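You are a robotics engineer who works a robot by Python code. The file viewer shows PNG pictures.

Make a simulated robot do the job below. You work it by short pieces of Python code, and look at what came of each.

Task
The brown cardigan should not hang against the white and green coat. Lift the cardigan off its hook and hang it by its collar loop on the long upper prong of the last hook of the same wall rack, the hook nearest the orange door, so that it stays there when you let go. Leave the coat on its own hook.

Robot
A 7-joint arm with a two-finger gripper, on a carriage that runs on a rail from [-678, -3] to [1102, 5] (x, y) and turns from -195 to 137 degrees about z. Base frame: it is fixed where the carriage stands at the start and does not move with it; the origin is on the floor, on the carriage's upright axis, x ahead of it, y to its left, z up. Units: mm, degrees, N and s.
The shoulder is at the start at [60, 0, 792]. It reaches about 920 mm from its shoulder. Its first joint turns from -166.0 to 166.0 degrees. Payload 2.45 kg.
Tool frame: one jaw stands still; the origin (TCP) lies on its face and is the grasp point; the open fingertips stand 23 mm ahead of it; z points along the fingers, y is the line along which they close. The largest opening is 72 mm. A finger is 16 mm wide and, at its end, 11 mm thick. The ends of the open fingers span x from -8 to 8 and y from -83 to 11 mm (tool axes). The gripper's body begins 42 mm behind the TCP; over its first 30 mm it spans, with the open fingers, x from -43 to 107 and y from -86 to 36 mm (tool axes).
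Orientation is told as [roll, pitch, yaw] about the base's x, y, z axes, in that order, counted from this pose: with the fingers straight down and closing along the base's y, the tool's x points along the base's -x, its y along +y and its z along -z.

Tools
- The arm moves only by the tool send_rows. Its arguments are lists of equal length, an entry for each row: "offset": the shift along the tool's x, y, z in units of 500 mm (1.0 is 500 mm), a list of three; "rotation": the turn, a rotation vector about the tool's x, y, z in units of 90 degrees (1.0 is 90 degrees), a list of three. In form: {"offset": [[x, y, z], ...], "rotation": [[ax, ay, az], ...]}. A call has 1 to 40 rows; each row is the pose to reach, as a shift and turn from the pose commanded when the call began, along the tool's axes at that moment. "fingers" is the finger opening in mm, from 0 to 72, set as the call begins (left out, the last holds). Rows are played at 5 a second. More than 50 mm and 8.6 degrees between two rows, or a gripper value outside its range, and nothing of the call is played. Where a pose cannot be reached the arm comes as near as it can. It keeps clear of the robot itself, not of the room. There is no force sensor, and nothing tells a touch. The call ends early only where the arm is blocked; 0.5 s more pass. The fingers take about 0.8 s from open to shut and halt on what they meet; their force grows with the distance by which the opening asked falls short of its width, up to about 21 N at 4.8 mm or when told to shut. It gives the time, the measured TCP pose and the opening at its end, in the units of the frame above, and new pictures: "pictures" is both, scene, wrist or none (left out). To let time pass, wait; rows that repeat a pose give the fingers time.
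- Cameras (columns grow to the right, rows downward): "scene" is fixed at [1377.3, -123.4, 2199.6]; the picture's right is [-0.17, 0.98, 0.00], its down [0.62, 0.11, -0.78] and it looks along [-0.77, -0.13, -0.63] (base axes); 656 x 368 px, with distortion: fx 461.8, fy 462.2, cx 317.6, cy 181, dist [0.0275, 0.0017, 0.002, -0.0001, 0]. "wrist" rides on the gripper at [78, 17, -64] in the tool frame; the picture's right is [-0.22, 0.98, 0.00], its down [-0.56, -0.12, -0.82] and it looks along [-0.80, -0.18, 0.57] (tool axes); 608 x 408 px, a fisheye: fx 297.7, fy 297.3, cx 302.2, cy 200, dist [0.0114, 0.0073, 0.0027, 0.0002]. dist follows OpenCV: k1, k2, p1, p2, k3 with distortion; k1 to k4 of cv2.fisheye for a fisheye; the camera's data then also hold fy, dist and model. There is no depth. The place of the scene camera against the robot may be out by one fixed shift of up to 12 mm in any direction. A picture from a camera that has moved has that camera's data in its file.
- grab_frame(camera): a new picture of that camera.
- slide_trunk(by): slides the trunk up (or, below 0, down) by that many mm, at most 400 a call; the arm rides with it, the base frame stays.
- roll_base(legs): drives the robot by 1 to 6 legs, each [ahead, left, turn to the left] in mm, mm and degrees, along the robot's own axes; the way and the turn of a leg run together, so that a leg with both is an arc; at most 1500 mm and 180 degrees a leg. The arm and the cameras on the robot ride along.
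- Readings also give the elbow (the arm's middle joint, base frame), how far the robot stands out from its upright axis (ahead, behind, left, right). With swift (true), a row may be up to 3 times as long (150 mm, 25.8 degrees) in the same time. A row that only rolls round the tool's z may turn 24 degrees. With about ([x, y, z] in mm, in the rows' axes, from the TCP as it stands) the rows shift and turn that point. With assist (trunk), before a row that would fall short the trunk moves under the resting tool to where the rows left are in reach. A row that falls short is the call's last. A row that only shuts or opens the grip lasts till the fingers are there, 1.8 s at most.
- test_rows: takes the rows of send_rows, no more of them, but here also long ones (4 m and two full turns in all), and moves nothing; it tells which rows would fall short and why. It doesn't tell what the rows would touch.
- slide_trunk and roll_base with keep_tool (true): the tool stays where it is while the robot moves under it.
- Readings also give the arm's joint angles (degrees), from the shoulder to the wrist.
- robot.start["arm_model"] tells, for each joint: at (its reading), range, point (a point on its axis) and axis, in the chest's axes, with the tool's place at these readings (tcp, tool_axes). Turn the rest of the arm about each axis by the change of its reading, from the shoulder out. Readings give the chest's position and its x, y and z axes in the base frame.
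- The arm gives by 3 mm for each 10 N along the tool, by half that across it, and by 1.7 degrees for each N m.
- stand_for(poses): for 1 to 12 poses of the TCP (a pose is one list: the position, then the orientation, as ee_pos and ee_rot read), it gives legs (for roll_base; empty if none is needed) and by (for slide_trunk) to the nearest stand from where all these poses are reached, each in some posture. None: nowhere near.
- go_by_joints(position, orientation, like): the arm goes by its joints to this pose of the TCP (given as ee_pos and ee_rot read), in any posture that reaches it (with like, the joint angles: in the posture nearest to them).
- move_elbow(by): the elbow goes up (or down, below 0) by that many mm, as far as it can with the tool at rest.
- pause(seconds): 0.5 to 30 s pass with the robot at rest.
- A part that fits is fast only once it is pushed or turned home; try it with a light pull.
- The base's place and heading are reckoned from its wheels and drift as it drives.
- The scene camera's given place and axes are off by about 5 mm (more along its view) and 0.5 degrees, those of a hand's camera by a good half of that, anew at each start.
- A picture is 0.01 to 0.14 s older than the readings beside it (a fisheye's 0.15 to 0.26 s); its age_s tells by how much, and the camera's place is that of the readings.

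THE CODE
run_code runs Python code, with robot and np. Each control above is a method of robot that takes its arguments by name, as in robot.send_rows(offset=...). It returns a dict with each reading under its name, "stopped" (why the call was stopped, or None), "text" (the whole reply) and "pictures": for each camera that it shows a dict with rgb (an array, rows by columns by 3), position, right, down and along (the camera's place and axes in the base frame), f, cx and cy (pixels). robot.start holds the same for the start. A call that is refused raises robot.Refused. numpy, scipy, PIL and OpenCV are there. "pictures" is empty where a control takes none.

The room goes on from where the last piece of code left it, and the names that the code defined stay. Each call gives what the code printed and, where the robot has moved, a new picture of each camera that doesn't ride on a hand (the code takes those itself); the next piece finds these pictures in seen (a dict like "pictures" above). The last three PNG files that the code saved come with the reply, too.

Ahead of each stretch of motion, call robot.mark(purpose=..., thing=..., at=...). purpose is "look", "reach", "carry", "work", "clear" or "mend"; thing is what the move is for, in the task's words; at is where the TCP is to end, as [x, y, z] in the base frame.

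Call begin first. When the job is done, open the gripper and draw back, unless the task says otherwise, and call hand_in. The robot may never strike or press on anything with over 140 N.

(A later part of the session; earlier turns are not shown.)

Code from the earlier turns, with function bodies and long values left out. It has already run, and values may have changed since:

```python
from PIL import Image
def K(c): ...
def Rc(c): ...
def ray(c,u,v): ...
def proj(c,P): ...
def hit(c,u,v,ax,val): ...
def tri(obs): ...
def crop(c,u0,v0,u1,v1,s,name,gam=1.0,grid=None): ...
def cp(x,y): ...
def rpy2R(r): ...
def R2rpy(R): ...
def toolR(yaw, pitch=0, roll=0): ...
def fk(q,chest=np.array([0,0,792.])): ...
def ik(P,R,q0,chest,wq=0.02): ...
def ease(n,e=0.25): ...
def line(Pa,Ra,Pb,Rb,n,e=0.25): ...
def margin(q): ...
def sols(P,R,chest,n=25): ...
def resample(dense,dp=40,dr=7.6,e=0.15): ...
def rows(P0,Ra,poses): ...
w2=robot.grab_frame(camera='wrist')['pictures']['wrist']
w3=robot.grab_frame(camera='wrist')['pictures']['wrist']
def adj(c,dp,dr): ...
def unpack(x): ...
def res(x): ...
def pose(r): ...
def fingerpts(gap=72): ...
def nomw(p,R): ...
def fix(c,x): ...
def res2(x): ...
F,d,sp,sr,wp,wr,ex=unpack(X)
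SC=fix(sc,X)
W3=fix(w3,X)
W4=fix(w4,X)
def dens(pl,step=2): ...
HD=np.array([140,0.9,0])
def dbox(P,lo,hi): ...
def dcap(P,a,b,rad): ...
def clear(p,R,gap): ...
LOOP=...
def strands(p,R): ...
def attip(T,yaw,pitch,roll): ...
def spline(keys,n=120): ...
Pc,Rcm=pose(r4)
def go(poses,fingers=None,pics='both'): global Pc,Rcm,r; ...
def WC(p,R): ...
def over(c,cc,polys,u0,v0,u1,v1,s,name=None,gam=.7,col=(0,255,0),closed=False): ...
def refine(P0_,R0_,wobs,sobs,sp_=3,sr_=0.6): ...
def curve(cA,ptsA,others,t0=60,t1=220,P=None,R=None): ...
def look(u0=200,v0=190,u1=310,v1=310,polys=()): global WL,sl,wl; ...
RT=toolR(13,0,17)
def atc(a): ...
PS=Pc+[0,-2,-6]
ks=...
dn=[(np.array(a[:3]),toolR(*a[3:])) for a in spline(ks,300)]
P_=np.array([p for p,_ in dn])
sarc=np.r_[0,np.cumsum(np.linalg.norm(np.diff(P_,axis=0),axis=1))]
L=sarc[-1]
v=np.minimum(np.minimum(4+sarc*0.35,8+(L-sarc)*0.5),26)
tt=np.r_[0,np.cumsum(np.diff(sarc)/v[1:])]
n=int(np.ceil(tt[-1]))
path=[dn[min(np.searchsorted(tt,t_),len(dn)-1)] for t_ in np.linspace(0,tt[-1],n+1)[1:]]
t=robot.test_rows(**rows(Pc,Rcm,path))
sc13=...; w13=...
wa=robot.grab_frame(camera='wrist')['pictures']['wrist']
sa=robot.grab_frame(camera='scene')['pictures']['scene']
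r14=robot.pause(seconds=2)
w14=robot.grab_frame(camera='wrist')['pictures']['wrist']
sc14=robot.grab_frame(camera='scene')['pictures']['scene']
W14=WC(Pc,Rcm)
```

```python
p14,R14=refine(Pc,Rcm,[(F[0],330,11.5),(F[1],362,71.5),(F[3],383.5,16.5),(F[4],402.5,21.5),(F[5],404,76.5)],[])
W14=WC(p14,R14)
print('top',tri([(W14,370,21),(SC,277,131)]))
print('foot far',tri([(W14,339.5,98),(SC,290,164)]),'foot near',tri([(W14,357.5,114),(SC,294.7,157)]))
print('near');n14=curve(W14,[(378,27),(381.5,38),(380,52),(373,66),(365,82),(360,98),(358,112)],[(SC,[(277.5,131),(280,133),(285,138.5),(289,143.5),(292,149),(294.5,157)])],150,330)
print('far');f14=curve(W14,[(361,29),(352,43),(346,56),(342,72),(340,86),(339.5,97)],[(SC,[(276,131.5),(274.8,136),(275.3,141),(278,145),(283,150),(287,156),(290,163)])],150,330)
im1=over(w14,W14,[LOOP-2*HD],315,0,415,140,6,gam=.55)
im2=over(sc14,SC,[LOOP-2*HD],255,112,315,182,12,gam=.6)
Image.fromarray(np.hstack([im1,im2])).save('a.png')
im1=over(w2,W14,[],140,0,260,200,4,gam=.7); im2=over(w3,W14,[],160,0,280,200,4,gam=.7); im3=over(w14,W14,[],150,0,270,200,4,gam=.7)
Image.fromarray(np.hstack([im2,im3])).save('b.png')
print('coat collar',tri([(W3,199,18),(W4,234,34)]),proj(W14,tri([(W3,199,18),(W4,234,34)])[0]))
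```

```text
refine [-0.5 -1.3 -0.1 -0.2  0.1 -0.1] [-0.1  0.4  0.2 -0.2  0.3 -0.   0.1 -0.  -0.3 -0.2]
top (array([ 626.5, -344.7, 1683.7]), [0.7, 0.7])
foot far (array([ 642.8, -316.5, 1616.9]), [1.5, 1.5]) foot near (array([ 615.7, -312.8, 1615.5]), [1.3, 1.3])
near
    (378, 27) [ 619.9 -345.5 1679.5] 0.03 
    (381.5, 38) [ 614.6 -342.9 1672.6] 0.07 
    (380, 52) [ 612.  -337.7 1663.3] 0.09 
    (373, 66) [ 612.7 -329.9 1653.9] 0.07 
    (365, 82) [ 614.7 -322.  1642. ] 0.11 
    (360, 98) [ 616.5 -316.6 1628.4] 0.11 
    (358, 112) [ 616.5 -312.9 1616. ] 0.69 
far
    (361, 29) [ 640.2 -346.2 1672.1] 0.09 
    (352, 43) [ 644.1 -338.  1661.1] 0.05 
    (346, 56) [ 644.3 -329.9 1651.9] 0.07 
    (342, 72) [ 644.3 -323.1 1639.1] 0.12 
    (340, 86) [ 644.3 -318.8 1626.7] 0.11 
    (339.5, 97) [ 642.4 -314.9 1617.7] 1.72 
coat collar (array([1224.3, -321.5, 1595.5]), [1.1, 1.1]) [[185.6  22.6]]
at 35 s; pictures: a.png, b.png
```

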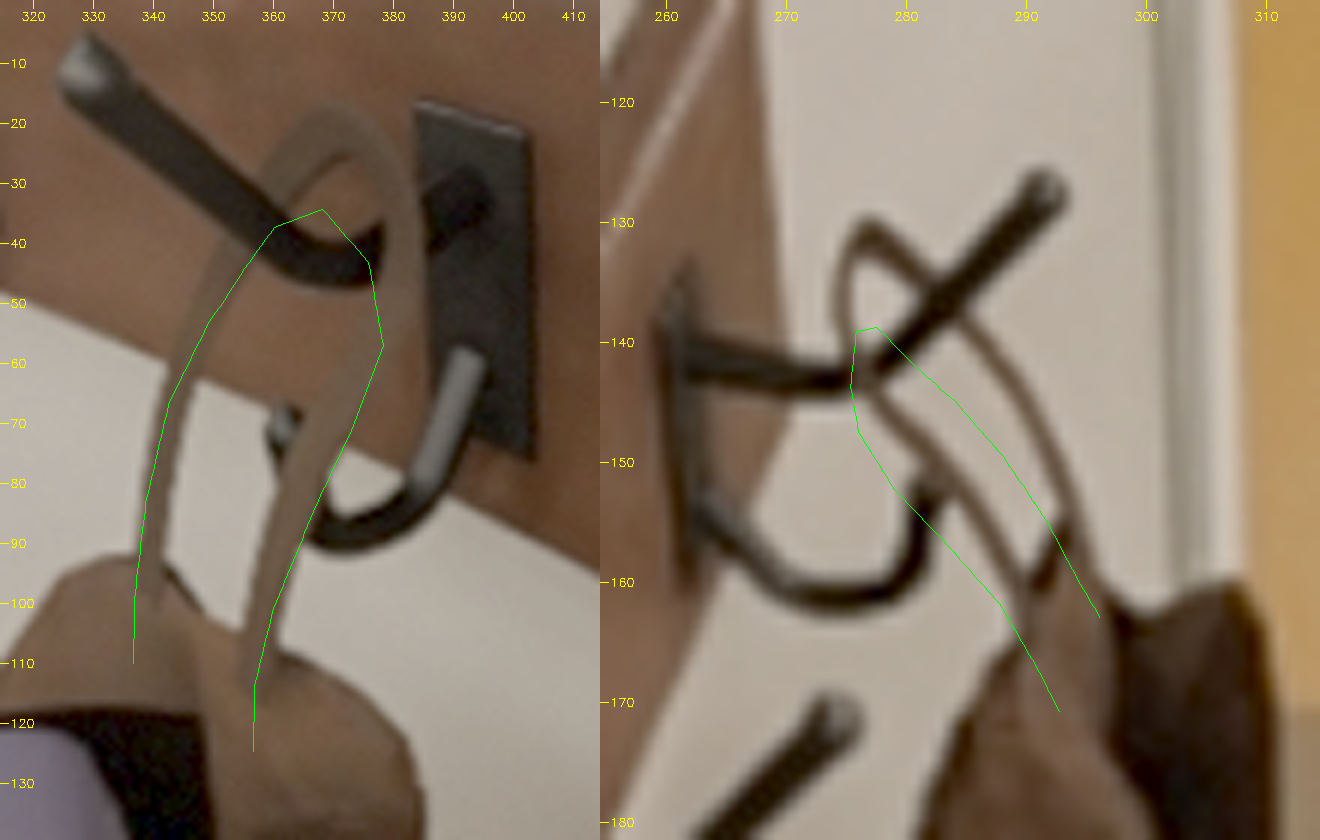

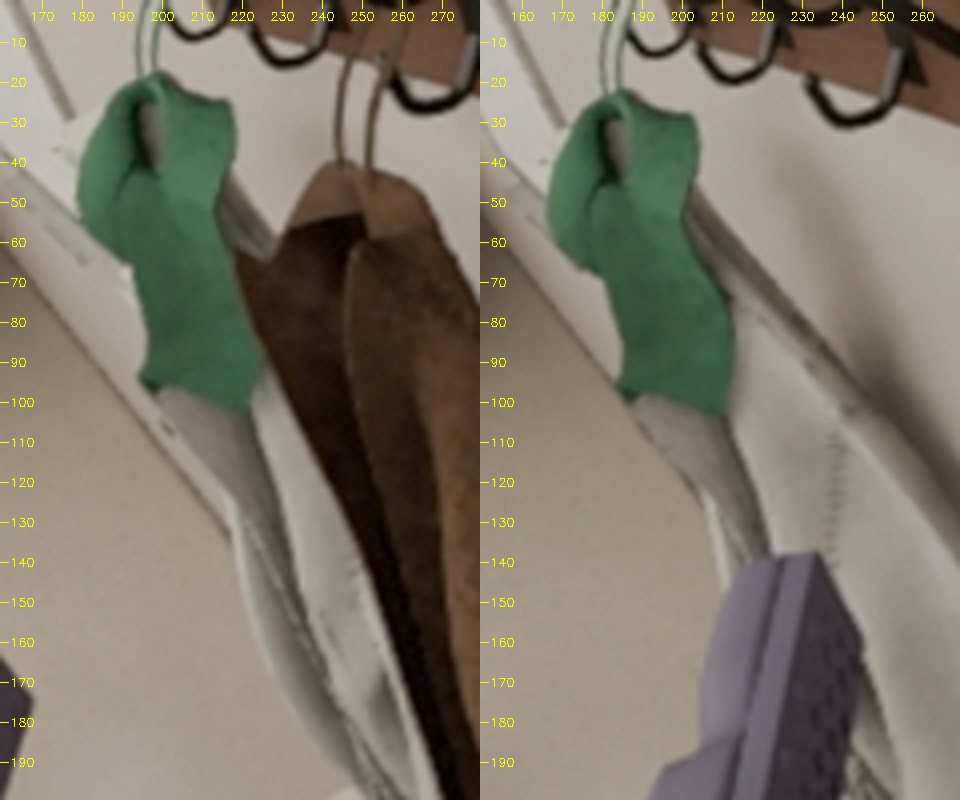

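Request:
hand_in()

```text
Handed in.
```

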